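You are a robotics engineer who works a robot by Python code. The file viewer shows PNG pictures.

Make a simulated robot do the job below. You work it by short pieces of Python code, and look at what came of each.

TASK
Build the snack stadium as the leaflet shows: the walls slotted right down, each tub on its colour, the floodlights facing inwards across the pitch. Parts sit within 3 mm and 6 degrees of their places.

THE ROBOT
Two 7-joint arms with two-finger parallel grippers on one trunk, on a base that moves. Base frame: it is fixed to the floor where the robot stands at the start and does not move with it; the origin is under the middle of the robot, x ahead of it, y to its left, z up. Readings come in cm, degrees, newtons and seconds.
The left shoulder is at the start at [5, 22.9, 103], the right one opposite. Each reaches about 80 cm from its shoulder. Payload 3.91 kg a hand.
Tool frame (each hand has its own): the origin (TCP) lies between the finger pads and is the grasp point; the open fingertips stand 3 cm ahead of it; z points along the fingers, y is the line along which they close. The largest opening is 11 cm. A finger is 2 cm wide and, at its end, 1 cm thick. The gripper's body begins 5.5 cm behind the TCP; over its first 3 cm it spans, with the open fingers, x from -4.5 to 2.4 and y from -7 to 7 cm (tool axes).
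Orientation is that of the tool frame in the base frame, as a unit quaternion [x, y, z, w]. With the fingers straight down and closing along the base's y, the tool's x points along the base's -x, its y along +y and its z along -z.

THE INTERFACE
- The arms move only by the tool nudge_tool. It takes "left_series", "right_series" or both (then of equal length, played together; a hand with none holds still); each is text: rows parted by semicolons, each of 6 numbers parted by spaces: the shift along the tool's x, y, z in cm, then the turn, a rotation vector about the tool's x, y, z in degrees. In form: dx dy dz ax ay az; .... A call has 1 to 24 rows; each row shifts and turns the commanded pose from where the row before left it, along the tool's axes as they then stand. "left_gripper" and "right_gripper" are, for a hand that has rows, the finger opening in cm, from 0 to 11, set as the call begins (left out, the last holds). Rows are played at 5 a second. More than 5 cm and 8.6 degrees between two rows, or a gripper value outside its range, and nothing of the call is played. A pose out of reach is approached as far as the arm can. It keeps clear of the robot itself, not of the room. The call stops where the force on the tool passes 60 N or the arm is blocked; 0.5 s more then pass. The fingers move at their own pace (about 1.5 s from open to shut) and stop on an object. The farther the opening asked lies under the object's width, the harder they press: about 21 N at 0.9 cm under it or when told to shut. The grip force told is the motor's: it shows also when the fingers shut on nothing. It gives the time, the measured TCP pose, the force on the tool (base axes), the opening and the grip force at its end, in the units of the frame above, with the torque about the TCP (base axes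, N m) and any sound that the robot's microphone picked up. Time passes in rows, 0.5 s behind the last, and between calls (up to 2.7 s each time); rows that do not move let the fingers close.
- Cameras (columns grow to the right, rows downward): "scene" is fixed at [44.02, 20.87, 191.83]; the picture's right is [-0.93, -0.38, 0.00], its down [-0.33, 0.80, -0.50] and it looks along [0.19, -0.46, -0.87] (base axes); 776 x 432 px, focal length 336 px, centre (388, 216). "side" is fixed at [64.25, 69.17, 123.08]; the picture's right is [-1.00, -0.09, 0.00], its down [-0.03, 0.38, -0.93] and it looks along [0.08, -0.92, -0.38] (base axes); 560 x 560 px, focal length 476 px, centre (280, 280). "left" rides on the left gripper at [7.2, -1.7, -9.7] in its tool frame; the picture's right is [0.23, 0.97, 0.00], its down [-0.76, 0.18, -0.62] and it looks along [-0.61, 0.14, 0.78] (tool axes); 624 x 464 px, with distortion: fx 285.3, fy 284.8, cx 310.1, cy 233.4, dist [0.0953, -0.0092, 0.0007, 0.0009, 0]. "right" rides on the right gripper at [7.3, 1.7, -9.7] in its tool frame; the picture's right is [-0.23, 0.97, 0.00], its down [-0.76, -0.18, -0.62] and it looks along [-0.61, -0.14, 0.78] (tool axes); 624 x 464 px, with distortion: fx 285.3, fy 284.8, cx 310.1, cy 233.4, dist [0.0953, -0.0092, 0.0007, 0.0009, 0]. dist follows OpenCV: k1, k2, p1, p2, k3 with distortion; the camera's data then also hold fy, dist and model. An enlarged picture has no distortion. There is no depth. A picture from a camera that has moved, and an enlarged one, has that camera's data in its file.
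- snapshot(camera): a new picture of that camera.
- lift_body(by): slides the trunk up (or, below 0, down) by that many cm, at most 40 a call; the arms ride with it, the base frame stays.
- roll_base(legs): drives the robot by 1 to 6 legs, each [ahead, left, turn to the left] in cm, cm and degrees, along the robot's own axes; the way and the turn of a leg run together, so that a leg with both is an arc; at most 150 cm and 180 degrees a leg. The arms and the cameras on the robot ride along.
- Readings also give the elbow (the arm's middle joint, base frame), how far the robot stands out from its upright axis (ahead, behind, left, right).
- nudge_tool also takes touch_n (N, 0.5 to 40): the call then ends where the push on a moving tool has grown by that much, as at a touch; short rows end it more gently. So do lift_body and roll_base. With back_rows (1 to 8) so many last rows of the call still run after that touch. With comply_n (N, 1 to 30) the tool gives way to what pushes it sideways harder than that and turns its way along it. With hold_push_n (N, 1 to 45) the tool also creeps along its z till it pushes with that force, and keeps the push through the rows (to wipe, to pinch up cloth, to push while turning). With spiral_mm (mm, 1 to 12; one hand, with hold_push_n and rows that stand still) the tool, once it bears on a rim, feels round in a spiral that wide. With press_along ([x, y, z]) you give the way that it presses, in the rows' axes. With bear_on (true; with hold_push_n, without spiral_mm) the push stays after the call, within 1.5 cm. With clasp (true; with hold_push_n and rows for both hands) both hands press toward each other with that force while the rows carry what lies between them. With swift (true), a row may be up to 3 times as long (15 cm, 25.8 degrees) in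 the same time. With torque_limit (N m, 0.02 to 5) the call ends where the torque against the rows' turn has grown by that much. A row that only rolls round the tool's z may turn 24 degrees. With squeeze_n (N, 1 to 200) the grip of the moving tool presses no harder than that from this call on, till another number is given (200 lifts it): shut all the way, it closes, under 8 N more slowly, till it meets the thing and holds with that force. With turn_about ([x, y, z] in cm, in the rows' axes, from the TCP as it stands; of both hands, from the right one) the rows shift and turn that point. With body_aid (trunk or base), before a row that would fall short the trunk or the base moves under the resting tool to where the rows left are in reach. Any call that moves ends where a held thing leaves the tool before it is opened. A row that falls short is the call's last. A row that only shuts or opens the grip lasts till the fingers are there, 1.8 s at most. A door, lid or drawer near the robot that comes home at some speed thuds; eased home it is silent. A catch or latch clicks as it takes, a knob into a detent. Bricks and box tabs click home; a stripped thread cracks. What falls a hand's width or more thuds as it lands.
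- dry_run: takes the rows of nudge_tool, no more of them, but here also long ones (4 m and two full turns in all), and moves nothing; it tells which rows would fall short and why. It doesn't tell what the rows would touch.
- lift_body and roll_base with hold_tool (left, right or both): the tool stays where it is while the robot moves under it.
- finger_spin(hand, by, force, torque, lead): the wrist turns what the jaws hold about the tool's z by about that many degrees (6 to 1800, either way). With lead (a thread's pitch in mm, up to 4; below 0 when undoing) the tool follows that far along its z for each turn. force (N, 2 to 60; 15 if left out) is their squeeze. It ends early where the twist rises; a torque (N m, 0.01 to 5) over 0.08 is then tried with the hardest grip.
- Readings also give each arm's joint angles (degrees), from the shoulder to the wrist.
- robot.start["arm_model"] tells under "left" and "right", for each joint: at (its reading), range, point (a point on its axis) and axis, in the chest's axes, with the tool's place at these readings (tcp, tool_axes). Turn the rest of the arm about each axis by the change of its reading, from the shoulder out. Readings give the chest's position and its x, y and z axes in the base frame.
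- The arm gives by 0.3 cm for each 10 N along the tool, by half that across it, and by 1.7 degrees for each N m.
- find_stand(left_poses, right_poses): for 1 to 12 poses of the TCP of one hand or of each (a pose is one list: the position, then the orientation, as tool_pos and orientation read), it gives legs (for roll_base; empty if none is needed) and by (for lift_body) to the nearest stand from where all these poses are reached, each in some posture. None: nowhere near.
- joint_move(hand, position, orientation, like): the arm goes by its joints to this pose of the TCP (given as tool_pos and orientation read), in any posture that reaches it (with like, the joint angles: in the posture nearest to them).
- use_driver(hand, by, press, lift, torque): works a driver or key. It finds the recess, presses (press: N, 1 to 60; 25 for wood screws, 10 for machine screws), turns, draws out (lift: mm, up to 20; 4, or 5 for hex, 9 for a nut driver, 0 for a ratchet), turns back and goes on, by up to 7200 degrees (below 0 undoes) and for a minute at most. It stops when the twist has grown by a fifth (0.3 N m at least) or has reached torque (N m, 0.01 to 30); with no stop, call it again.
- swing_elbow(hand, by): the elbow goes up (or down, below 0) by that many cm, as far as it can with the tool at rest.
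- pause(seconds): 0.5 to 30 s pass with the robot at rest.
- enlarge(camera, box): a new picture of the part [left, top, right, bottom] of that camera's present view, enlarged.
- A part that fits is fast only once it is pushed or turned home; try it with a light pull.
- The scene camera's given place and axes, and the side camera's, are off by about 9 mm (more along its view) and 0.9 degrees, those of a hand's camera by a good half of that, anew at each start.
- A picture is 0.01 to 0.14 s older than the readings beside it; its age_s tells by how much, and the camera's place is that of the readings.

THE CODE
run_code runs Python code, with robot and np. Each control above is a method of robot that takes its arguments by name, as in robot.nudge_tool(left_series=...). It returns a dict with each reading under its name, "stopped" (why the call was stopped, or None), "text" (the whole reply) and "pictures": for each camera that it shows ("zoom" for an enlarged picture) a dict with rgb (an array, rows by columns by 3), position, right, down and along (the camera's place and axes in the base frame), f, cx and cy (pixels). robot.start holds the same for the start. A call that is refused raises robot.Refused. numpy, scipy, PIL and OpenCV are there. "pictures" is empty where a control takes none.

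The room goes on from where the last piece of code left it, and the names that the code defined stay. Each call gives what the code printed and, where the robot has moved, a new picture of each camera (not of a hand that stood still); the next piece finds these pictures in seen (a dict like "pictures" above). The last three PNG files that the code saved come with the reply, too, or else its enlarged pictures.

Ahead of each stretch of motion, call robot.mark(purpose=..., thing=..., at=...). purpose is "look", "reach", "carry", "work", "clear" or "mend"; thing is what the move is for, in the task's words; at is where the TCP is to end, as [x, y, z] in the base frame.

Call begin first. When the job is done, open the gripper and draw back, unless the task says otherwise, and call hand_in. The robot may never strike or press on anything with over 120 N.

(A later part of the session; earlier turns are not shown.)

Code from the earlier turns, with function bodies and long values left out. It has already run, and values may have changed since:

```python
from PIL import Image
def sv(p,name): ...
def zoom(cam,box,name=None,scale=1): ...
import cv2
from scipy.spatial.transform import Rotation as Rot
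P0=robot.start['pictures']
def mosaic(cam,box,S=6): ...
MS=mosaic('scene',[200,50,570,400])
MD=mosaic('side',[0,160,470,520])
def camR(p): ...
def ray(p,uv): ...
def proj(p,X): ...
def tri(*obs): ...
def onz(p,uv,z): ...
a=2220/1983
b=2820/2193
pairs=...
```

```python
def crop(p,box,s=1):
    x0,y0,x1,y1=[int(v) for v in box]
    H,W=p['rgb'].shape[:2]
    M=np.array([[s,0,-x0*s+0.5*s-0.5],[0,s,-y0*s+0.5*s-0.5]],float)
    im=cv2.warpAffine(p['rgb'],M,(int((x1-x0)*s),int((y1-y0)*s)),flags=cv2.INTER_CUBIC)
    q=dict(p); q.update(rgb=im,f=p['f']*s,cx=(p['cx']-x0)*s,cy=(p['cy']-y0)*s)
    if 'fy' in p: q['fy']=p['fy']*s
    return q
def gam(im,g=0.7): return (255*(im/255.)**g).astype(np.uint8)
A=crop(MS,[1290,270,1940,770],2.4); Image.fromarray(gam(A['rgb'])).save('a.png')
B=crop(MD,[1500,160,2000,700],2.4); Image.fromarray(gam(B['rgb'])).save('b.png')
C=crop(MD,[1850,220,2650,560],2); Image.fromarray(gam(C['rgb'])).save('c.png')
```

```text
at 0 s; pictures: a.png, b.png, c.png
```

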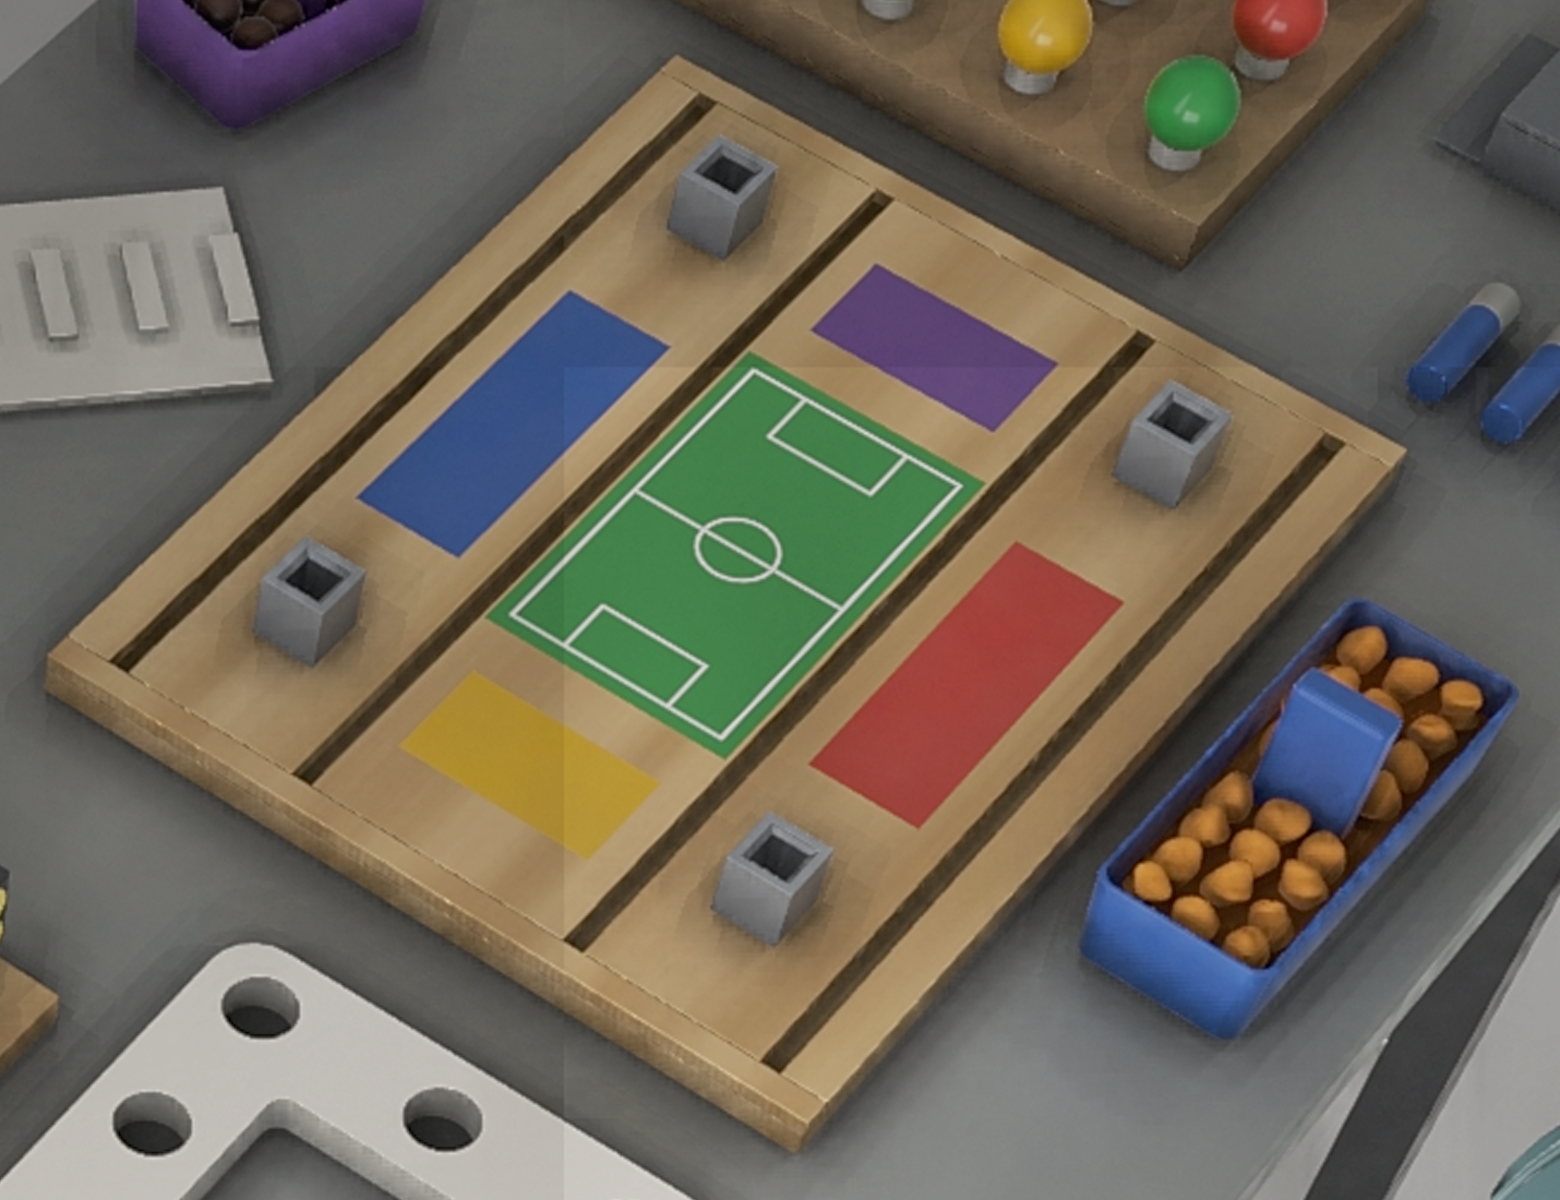

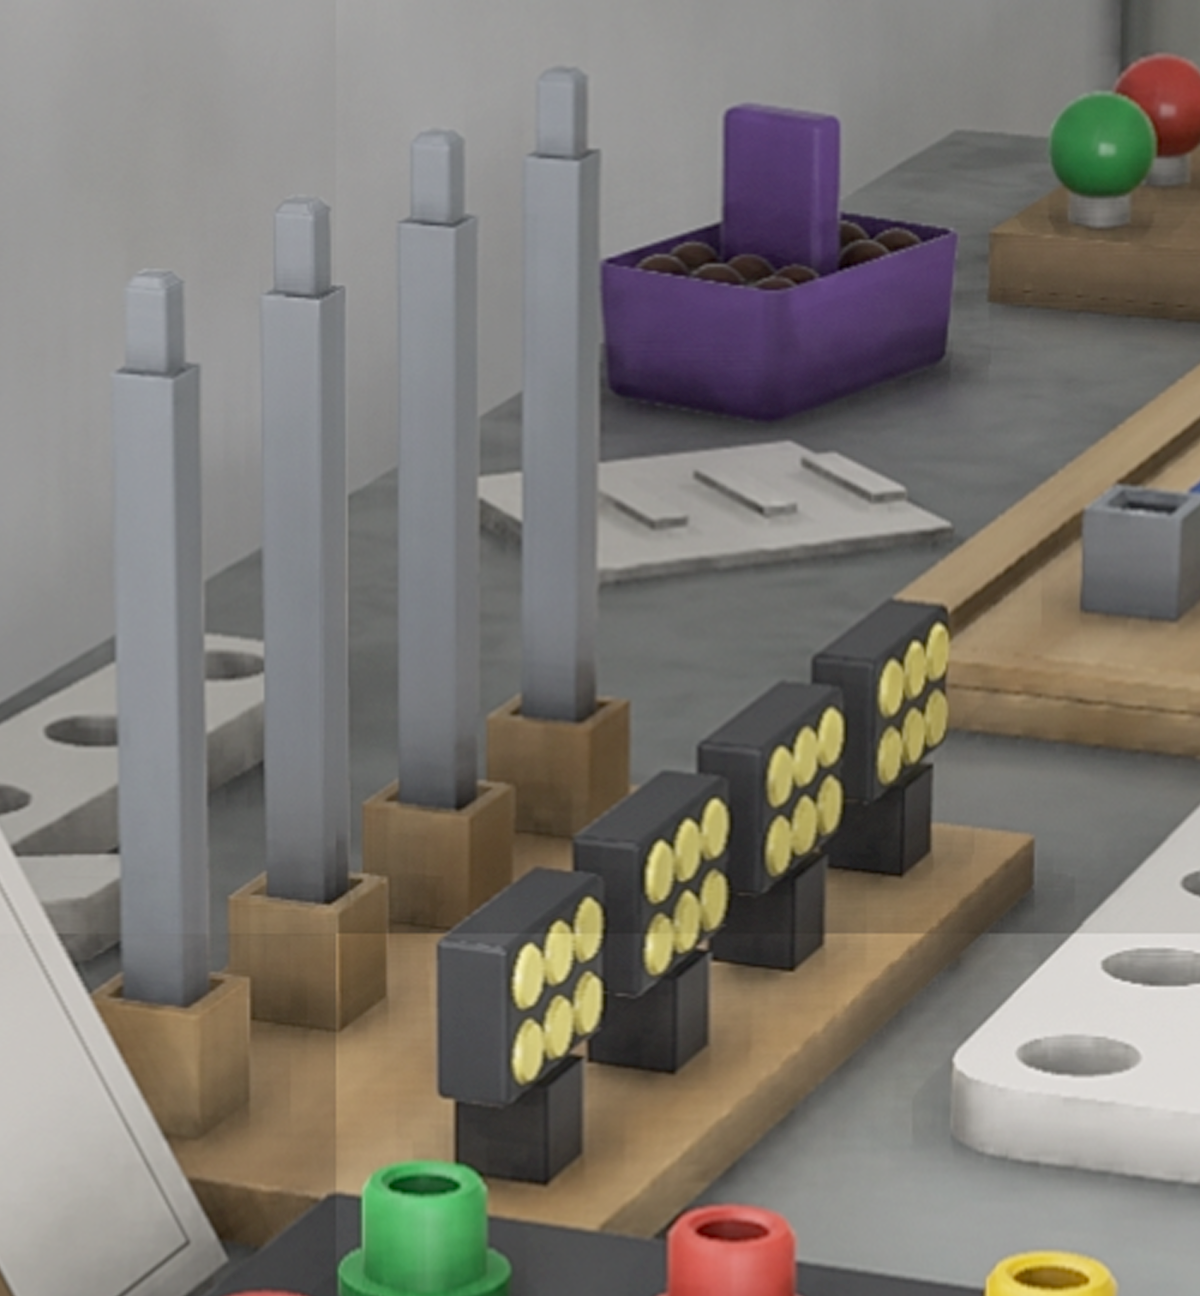

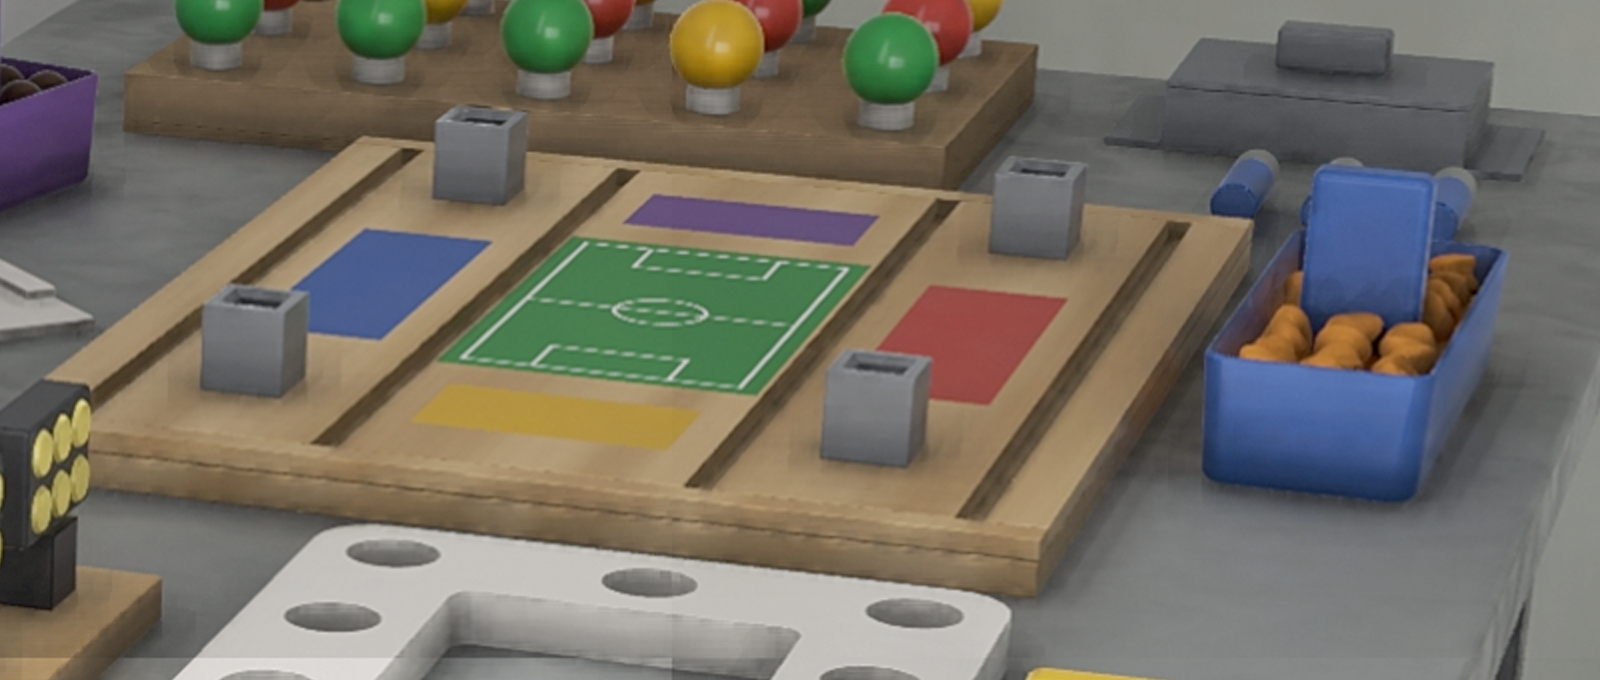

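```python
import time
SZ={'scene':(776,432),'side':(560,560),'left':(624,464),'right':(624,464)}
F0={'scene':(336.5,388.,216.),'side':(476.2,280.,280.),'left':(285.3,310.1,233.4),'right':(285.3,310.1,233.4)}
def grab(cam,box=None,S=3):
    W,H=SZ[cam]; f0,cx0,cy0=F0[cam]
    if box is None: box=[0,0,W,H]
    x0,y0,x1,y1=[int(round(v)) for v in box]; x0=max(x0,0);y0=max(y0,0);x1=min(x1,W);y1=min(y1,H)
    out=np.zeros(((y1-y0)*S,(x1-x0)*S,3),np.uint8); got=np.zeros(out.shape[:2],bool)
    bw,bh=W//S,H//S; ov=2 if cam in('scene','side') else 10
    def starts(a,b,w,L):
        n=max(1,int(np.ceil((b-a-ov)/(w-ov))))
        if n==1: return [int(min(max(0,(a+b-w)/2),L-w))]
        return [int(round(v)) for v in np.linspace(a,b-w,n)]
    for b in starts(y0,y1,bh,H):
        for a in starts(x0,x1,bw,W):
            p=robot.enlarge(camera=cam,box=[a,b,a+bw,b+bh])['pictures']['zoom']
            k=S*f0/p['f']; ky=S*f0/p.get('fy',p['f'])
            M=np.array([[k,0,(cx0-x0)*S-k*p['cx']+0.5*k-0.5],[0,ky,(cy0-y0)*S-ky*p['cy']+0.5*ky-0.5]])
            w=cv2.warpAffine(p['rgb'],M,(out.shape[1],out.shape[0]),flags=cv2.INTER_CUBIC,borderMode=cv2.BORDER_REPLICATE)
            m=cv2.warpAffine(np.pad(np.ones((p['rgb'].shape[0]-4,p['rgb'].shape[1]-4),np.float32),2),M,(out.shape[1],out.shape[0]))>0.99
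            out[m]=w[m]; got|=m
    return dict(cam=cam,rgb=out,position=np.array(p['position']),right=p['right'],down=p['down'],along=p['along'],f=f0*S,cx=(cx0-x0)*S,cy=(cy0-y0)*S,last={a:b for a,b in p.items() if a!='rgb'})
t=time.time()
L0=grab('left',[0,0,624,340],3); R0=grab('right',[0,100,624,400],3)
print(time.time()-t, L0['last'],R0['last'])
MS['cam']='scene';MD['cam']='side'
Image.fromarray(gam(L0['rgb'])).save('a.png');Image.fromarray(gam(R0['rgb'])).save('b.png')
```

```text
27.241697311401367 {'position': array([ 33.68,  -9.42, 120.13]), 'right': array([-0.228,  0.974, -0.001]), 'down': array([0.761, 0.179, 0.623]), 'along': array([ 0.607,  0.141, -0.782]), 'f': 867.1, 'cx': -282.1, 'cy': 142.1, 'age_s': 0.046} {'position': array([ 21.32, -28.63, 121.63]), 'right': array([0.23 , 0.973, 0.002]), 'down': array([ 0.761, -0.18 ,  0.623]), 'along': array([ 0.607, -0.142, -0.782]), 'f': 879.3, 'cx': -288.1, 'cy': -35.1, 'age_s': 0.04}
at 0 s; pictures: a.png, b.png
```

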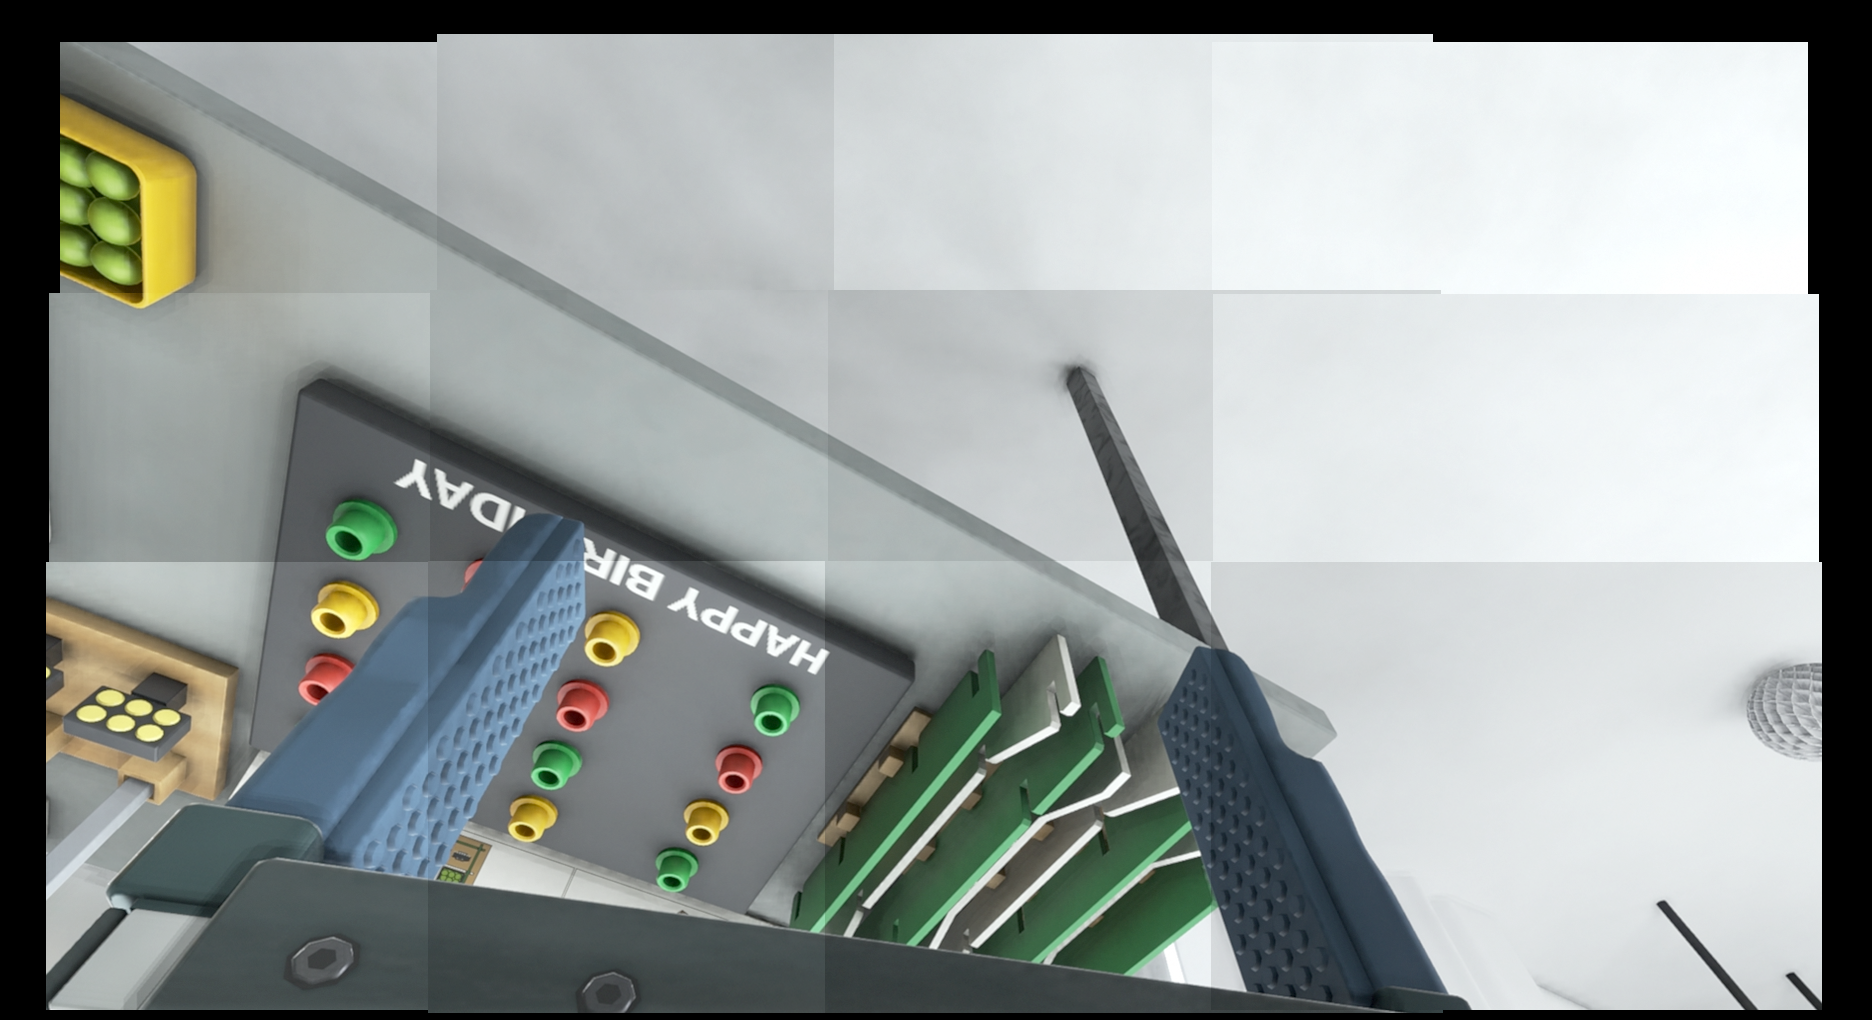

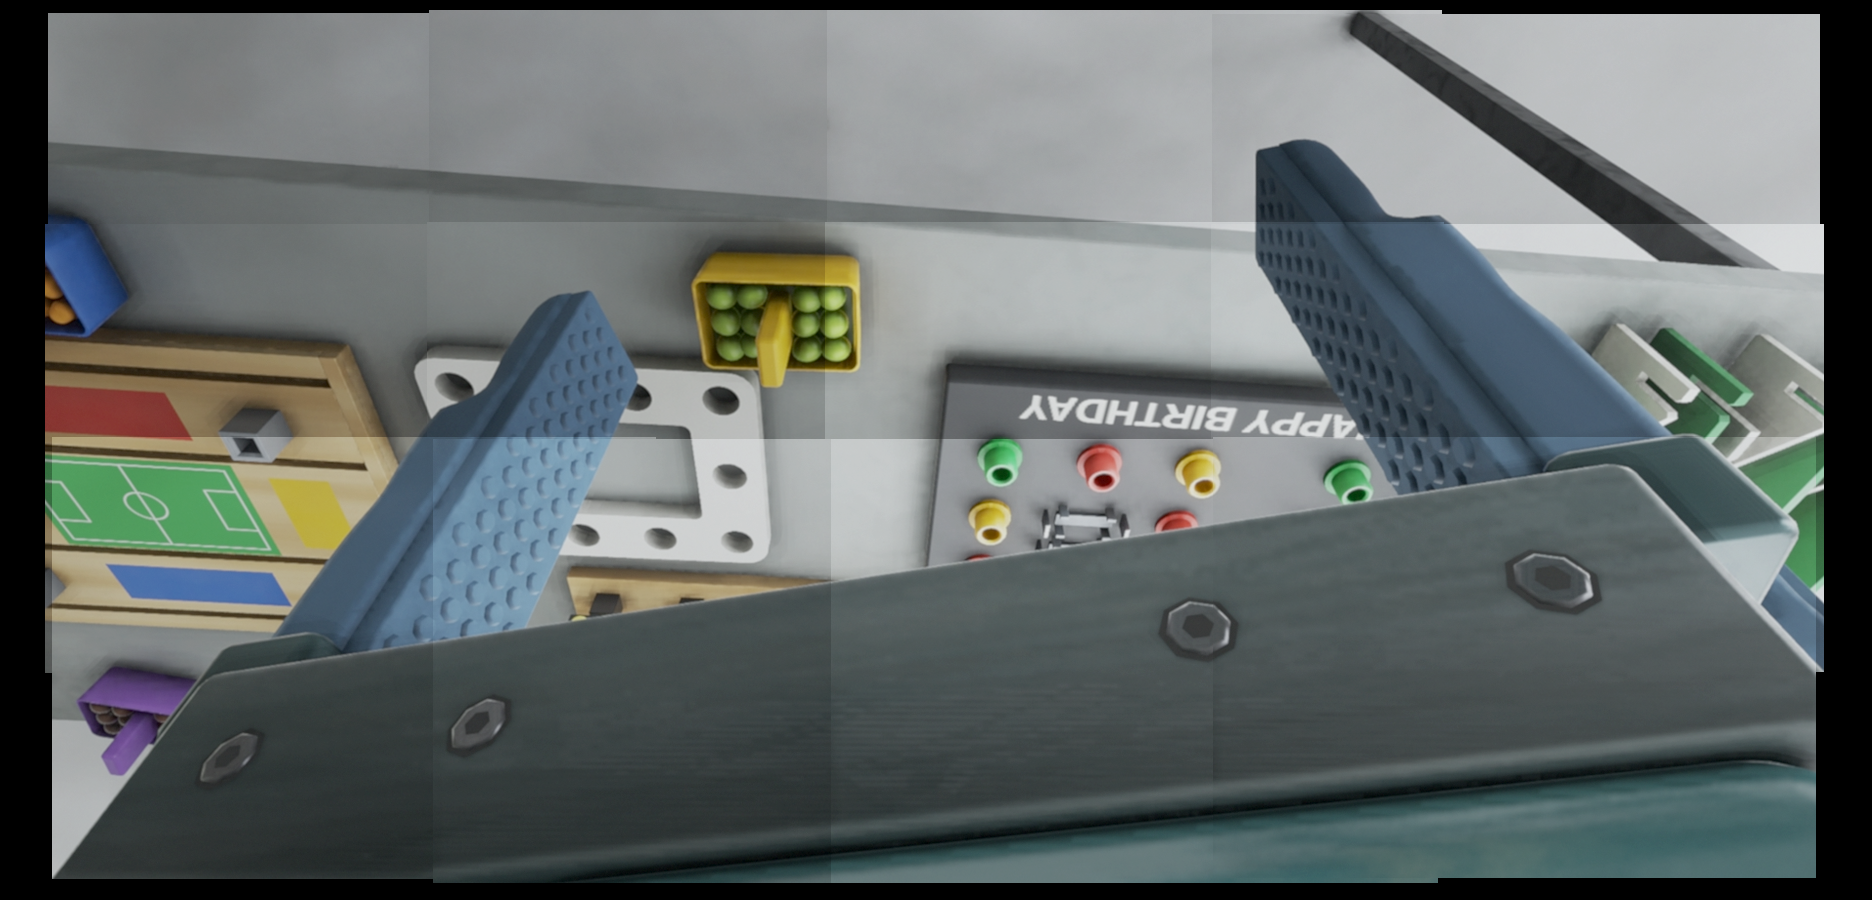

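```python
from scipy.optimize import least_squares
np.set_printoptions(precision=4)
print(L0['right'],L0['position'])
obs=[]
def add(v,name,uv): obs.append((v,name,np.array(uv,float)))
ms=dict(g1=(911,842),r1=(970,885),y1=(1029,929),g2=(1090,974),r2=(852,903),y2=(789,965),g3=(847,1012),r3=(907,1058),r4=(1030,1040),y3=(968,1107),g4=(688,1067),y4=(746,1115),r5=(806,1166),g5=(869,1217),
 h1=(1249,616),h2=(1317,657),h3=(1386,700),h4=(1209,659),h5=(1167,703),h6=(1124,749),h7=(1193,795),h8=(1264,842),h9=(1306,793),h10=(1347,746))
md=dict(g1=(1304,507),r1=(1404,522),y1=(1508,537),g2=(1613,553),r2=(1252,550),y2=(1195,598),g3=(1304,615),r3=(1417,633),r4=(1577,601),y3=(1535,653),g4=(1095,682),y4=(1211,703),r5=(1333,725),g5=(1460,748),
 h1=(1591,386),h2=(1692,398),h3=(1794,410),h4=(1567,411),h5=(1542,438),h6=(1515,467),h7=(1625,481),h8=(1739,496),h9=(1758,465),h10=(1777,436))
for k,v in ms.items(): add('MS',k,np.array(v)*a)
for k,v in md.items(): add('MD',k,np.array(v)*b)
for k,(u,v) in pairs.items():
    if k in('tabBL','leafTL','leafTR','mast1','mast4','tabFR','tabBR'): add('MS',k,np.array(u)*a); add('MD',k,np.array(v)*b)
for k,v in dict(g2=(347,542),y1=(334,620),r1=(320,686),y3=(605,650),r3=(578,716),g3=(551,774),y2=(527,827),g5=(771,719),r5=(735,778),y4=(703,831),g4=(673,878)).items(): add('L0',k,v)
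for k,v in dict(g2=(1002,472),r4=(1103,480),y3=(1204,487),g5=(1356,494),y1=(991,533),h3=(454,386),h8=(720,400),h7=(729,476),h6=(737,541),h5=(659,538),
  R2=(165,393),R3=(192,440),Y1=(270,478),Y2=(317,481),Y0=(304,547),G2=(230,466),G3=(281,555),B1=(106,564),B2=(272,573),B3=(291,606),B0=(126,597)).items(): add('R0',k,v)
pa=dict(B=[(570,291),(670,347),(459,557),(358,497)],P=[(876,264),(1058,364),(995,432),(811,330)],Y=[(474,672),(659,782),(588,859),(400,746)],R=[(1017,542),(1124,602),(918,828),(809,764)],G=[(750,352),(984,483),(726,759),(487,617)])
pc=dict(B=[(365,229),(492,241),(381,339)],P=[(655,195),(880,216),(853,245),(624,224)],Y=[(452,386),(699,411),(666,448),(413,421)],R=[(932,286),(1067,298),(989,404)],G=[(572,238),(869,266),(756,395),(440,363)])
for k in pa:
    for i,v in enumerate(pa[k]): add('MS',k+str(i),np.array(v)/2.4+[1290,270])
    for i,v in enumerate(pc[k]): add('MD',k+str(i),np.array(v)/2+[1850,220])
V=dict(MS=MS,MD=MD,L0=L0,R0=R0)
names=sorted({o[1] for o in obs if sum(q[1]==o[1] for q in obs)>1})
X0={n:tri(*[(V[v],uv) for v,m,uv in obs if m==n])[0] for n in names}
def corr(p,c):
    R=camR(p); q=dict(p); q['position']=np.array(p['position'])+R.T@c[:3]; R2=Rot.from_rotvec(np.radians(c[3:])).as_matrix().T@R
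    q['right'],q['down'],q['along']=R2; return q
cams=['scene','side','left','right']
sig={'scene':[.5,.5,.9,.5,.5,.5],'side':[.5,.5,.9,.5,.5,.5],'left':[.3,.3,.4,.3,.3,.3],'right':[.3,.3,.4,.3,.3,.3]}
def res(x):
    C={c:x[6*i:6*i+6] for i,c in enumerate(cams)}; X=dict(zip(names,x[24:].reshape(-1,3)))
    W={k:corr(v,C[v['cam']]) for k,v in V.items()}
    r=[(proj(W[v],X[n])[0]-uv)/0.8 for v,n,uv in obs if n in X]
    r+= [C[c]/sig[c] for c in cams]
    for grp in ([n for n in names if n[0] in 'BPYRG' and len(n)==2],[n for n in names if n[0]=='h'],[n for n in names if n[0] in 'gry' and len(n)==2]):
        z=np.array([X[n][2] for n in grp]); r.append((z-z.mean())/0.03)
    return np.concatenate(r)
s=least_squares(res,np.r_[np.zeros(24),np.concatenate([X0[n] for n in names])],loss='soft_l1')
print(s.cost,len(s.fun),np.sqrt(np.mean(s.fun**2)))
CC={c:s.x[6*i:6*i+6] for i,c in enumerate(cams)};print(CC)
XP=dict(zip(names,s.x[24:].reshape(-1,3)))
for n in names: print(n,XP[n].round(2))
```

```text
[-0.2279  0.9737 -0.0007] [ 33.68  -9.42 120.13]
65.71403733139799 332 0.9072590280194839
{'scene': array([ 0.1794,  0.2719, -1.2451, -0.2201,  0.2233, -0.1226]), 'side': array([-0.2459,  0.1643,  1.3846,  0.3723, -0.31  ,  0.0983]), 'left': array([ 0.0825, -0.3511, -0.7389, -0.1271, -0.0859,  0.1765]), 'right': array([ 0.0335,  0.8932,  0.4649,  0.3265, -0.1404, -0.1929])}
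B0 [  59.22 -100.41   79.97]
B1 [ 55.56 -99.04  79.99]
B2 [ 59.12 -87.76  80.  ]
B3 [ 62.83 -89.01  79.99]
G0 [ 53.14 -99.84  79.98]
G1 [ 44.73 -97.14  79.98]
G2 [ 49.18 -83.01  79.99]
G3 [ 57.56 -85.72  79.98]
P0 [  50.37 -105.24   79.99]
P1 [  43.81 -103.11   79.99]
P2 [ 44.96 -99.44  79.99]
P3 [  51.53 -101.54   79.99]
R0 [ 43.15 -95.08  79.98]
R1 [ 39.48 -93.92  79.98]
R2 [ 43.06 -82.57  79.99]
R3 [ 46.75 -83.82  79.98]
Y0 [ 57.27 -83.51  79.97]
Y1 [ 50.81 -81.29  79.99]
Y2 [ 51.91 -77.82  79.97]
Y3 [ 58.45 -79.74  79.99]
g1 [ 74.75 -37.95  82.53]
g2 [ 59.22 -32.98  82.51]
g3 [ 73.41 -23.96  82.54]
g4 [ 81.58 -16.24  82.52]
g5 [ 66.   -11.31  82.53]
h1 [ 59.27 -68.84  79.7 ]
h10 [ 48.47 -59.85  79.69]
h2 [ 53.03 -67.    79.68]
h3 [ 46.9  -65.07  79.68]
h4 [ 60.86 -63.63  79.69]
h5 [ 62.44 -58.39  79.69]
h6 [ 64.   -53.08  79.69]
h7 [ 57.81 -51.22  79.69]
h8 [ 51.61 -49.35  79.67]
h9 [ 50.08 -54.6   79.68]
leafTL [105.52  -8.24 104.68]
leafTR [ 92.84 -47.8  104.66]
mast1 [ 80.44 -48.84  95.05]
mast4 [ 74.75 -67.24  94.99]
r1 [ 69.52 -36.31  82.51]
r2 [ 76.68 -31.8   82.53]
r3 [ 68.24 -22.34  82.56]
r4 [ 61.1  -26.79  82.52]
r5 [ 71.2  -12.94  82.53]
tabBL [115.51   7.68  78.28]
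tabBR [  68.27 -141.65   78.27]
tabFR [  15.02 -124.34   78.3 ]
y1 [ 64.33 -34.61  82.53]
y2 [ 78.63 -25.67  82.52]
y3 [ 63.06 -20.67  82.56]
y4 [ 76.41 -14.6   82.53]
at 0 s; pictures: none, as the robot has not moved
```

```python
from PIL import ImageDraw
def cv(v): return corr(v,CC[v['cam']])
def rect(p,O,e1,e2,r1,r2,ppc=40,grid=True,g=0.7):
    xs=np.arange(r1[0],r1[1],1/ppc)+.5/ppc; ys=np.arange(r2[1],r2[0],-1/ppc)-.5/ppc
    G=np.array(O)+xs[None,:,None]*np.array(e1)+ys[:,None,None]*np.array(e2)
    uv=proj(p,G.reshape(-1,3)).reshape(len(ys),len(xs),2).astype(np.float32)-.5
    im=Image.fromarray(gam(cv2.remap(p['rgb'],uv[...,0],uv[...,1],cv2.INTER_CUBIC),g))
    if grid:
        d=ImageDraw.Draw(im,'RGBA')
        for x in range(int(np.ceil(r1[0])),int(r1[1])+1):
            X=(x-r1[0])*ppc; d.line([X,0,X,im.height],fill=(0,255,255,70 if x%5 else 140)); d.text((X+2,2),str(x),fill=(255,0,0,255))
        for y in range(int(np.ceil(r2[0])),int(r2[1])+1):
            Y=(r2[1]-y)*ppc; d.line([0,Y,im.width,Y],fill=(0,255,255,70 if y%5 else 140)); d.text((2,Y+1),str(y),fill=(255,0,0,255))
    return im
th=np.radians(-17.5); eu=np.array([np.cos(th),np.sin(th),0]); ev=np.array([-np.sin(th),np.cos(th),0]); ez=np.array([0,0,1.])
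OB=np.mean([XP['G%d'%i] for i in range(4)],0); print(OB)
rect(cv(MS),OB,-ev,eu,(-18,18),(-15,15),40).save('a.png')
for k,(u,v) in pairs.items():
    X,e=tri((cv(MS),np.array(u)*a),(cv(MD),np.array(v)*b)); print(k,X.round(2),round(e,2),'uv',round(X@eu,2),round(X@ev,2))
rect(cv(MS),[0,0,85.5],-ev,eu,(-45,-10),(50,108),25).save('b.png')
```

```text
[ 51.1535 -91.4303  79.9847]
tabFL [62.32 24.53 77.82] 0.06 uv 52.06 42.13
tabBL [115.52   7.68  78.29] 0.01 uv 107.86 42.07
tabFR [  15.02 -124.33   78.3 ] 0.03 uv 51.71 -114.07
tabBR [  68.24 -141.75   78.23] 0.12 uv 107.71 -114.67
pitchC [ 51.16 -91.28  80.07] 0.04 uv 76.24 -71.67
boardFL [ 43.26 -71.23  79.63] 0.14 uv 62.68 -54.92
boardFR [  32.79 -103.62   79.93] 0.02 uv 62.43 -88.96
boardBR [  59.06 -112.2    79.91] 0.09 uv 90.07 -89.25
mast1 [ 80.42 -48.86  95.03] 0.05 uv 91.39 -22.42
mast4 [ 74.75 -67.24  95.  ] 0.01 uv 91.51 -41.65
yel [ 46.09 -43.25  85.41] 0.16 uv 56.97 -27.39
blue [ 32.67 -87.    85.39] 0.02 uv 57.32 -73.15
purple [  72.02 -109.49   85.6 ] 0.1 uv 101.61 -82.77
red [103.23   3.42  85.48] 0.22 uv 97.43 34.3
w1near [64.01 21.13 85.38] 0.37 uv 54.7 39.4
w1far [94.49 11.41 85.41] 0.02 uv 86.69 39.3
w8far [85.56 -7.49 84.79] 0.07 uv 83.85 18.59
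w8near [60.49  0.58 84.86] 0.02 uv 57.51 18.74
leafTL [105.54  -8.23 104.68] 0.02 uv 103.13 23.88
leafTR [ 92.84 -47.8  104.66] 0.0 uv 102.92 -17.67
lamp1 [ 73.98 -46.85  84.5 ] 0.11 uv 84.65 -22.44
sock [ 46.75 -77.9   82.38] 0.05 uv 68.01 -60.24
at 0 s; pictures: a.png, b.png
```

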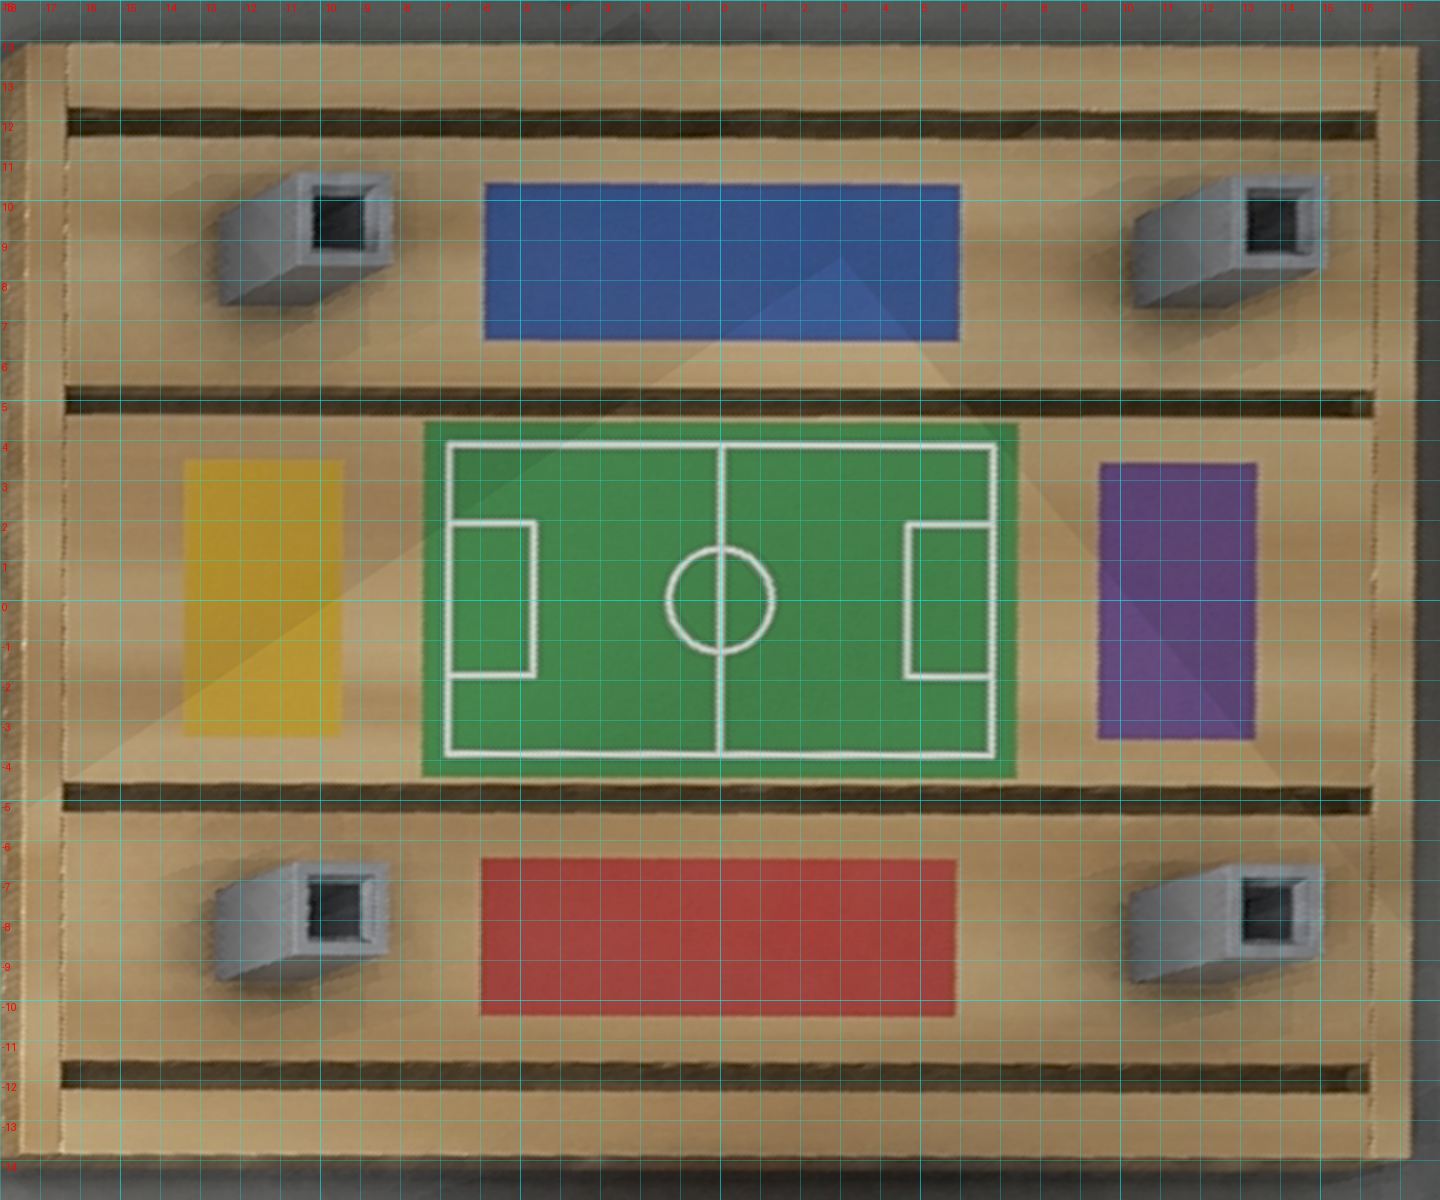

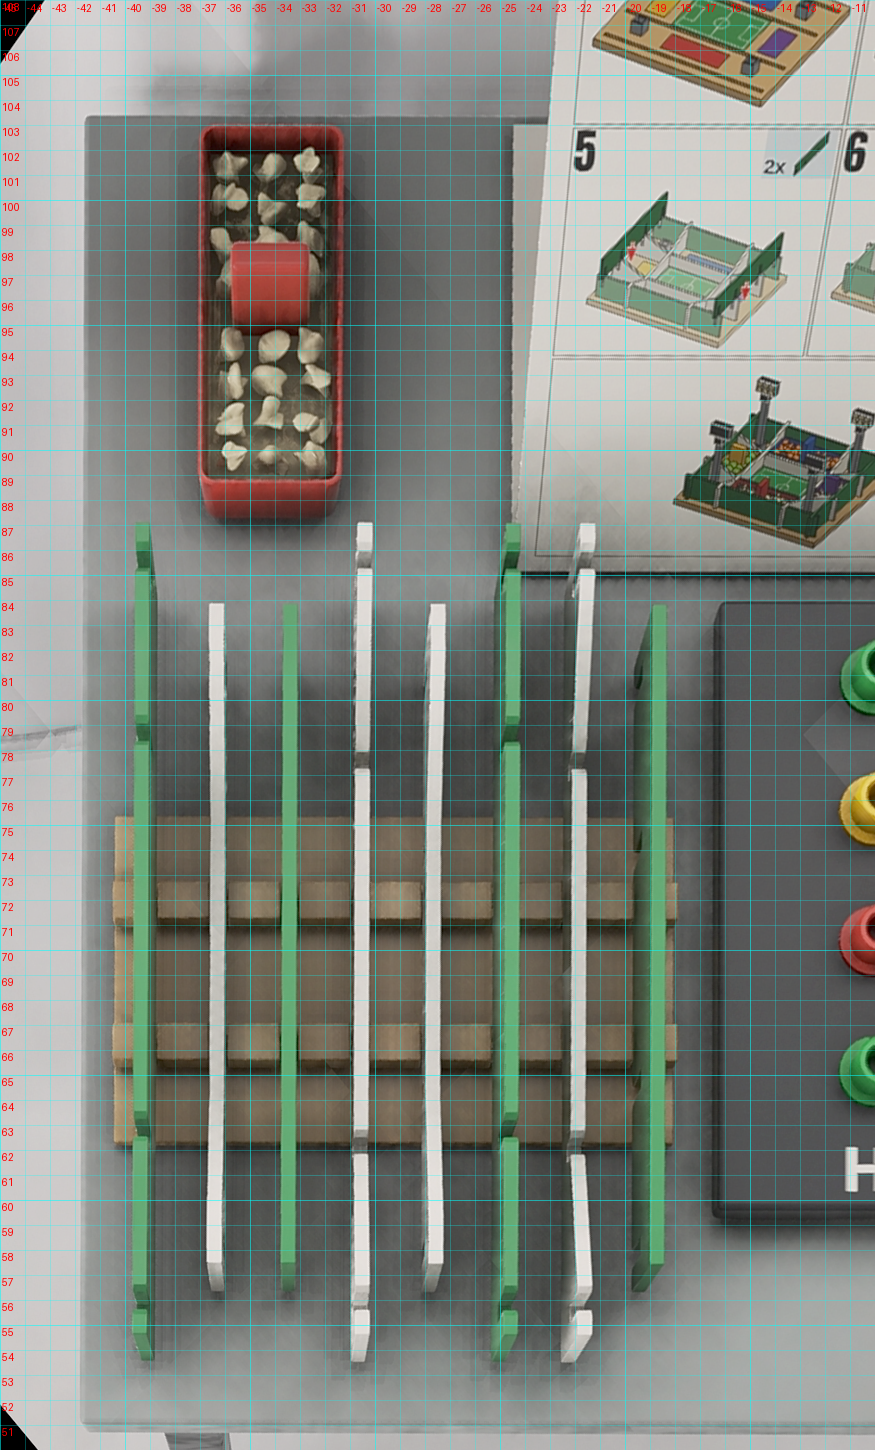

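```python
def vs(*ims):
    W=max(i.width for i in ims); o=Image.new('RGB',(W,sum(i.height for i in ims))); y=0
    for i in ims: o.paste(i,(0,y)); y+=i.height
    return o
def hs(*ims):
    H=max(i.height for i in ims); o=Image.new('RGB',(sum(i.width for i in ims),H)); x=0
    for i in ims: o.paste(i,(x,0)); x+=i.width
    return o
wv=[39.33,36.38,33.43,30.5,27.55,24.57,21.62,18.67]
def wr(p,i,side=1,ppc=50,zr=(-1,9)): return rect(p,70.8*eu+(wv[i]+0.3*side)*ev+78.2*ez,-eu,ez,(-17.5,17.5),zr,ppc)
vs(wr(cv(MD),0),wr(cv(MD),2,zr=(2,9)),wr(cv(MD),3),wr(cv(MD),4,zr=(3,9))).save('a.png')
vs(wr(cv(L0),7,-1),wr(cv(L0),6,-1),wr(cv(L0),4,-1)).save('b.png')
```

```text
at 0 s; pictures: a.png, b.png
```

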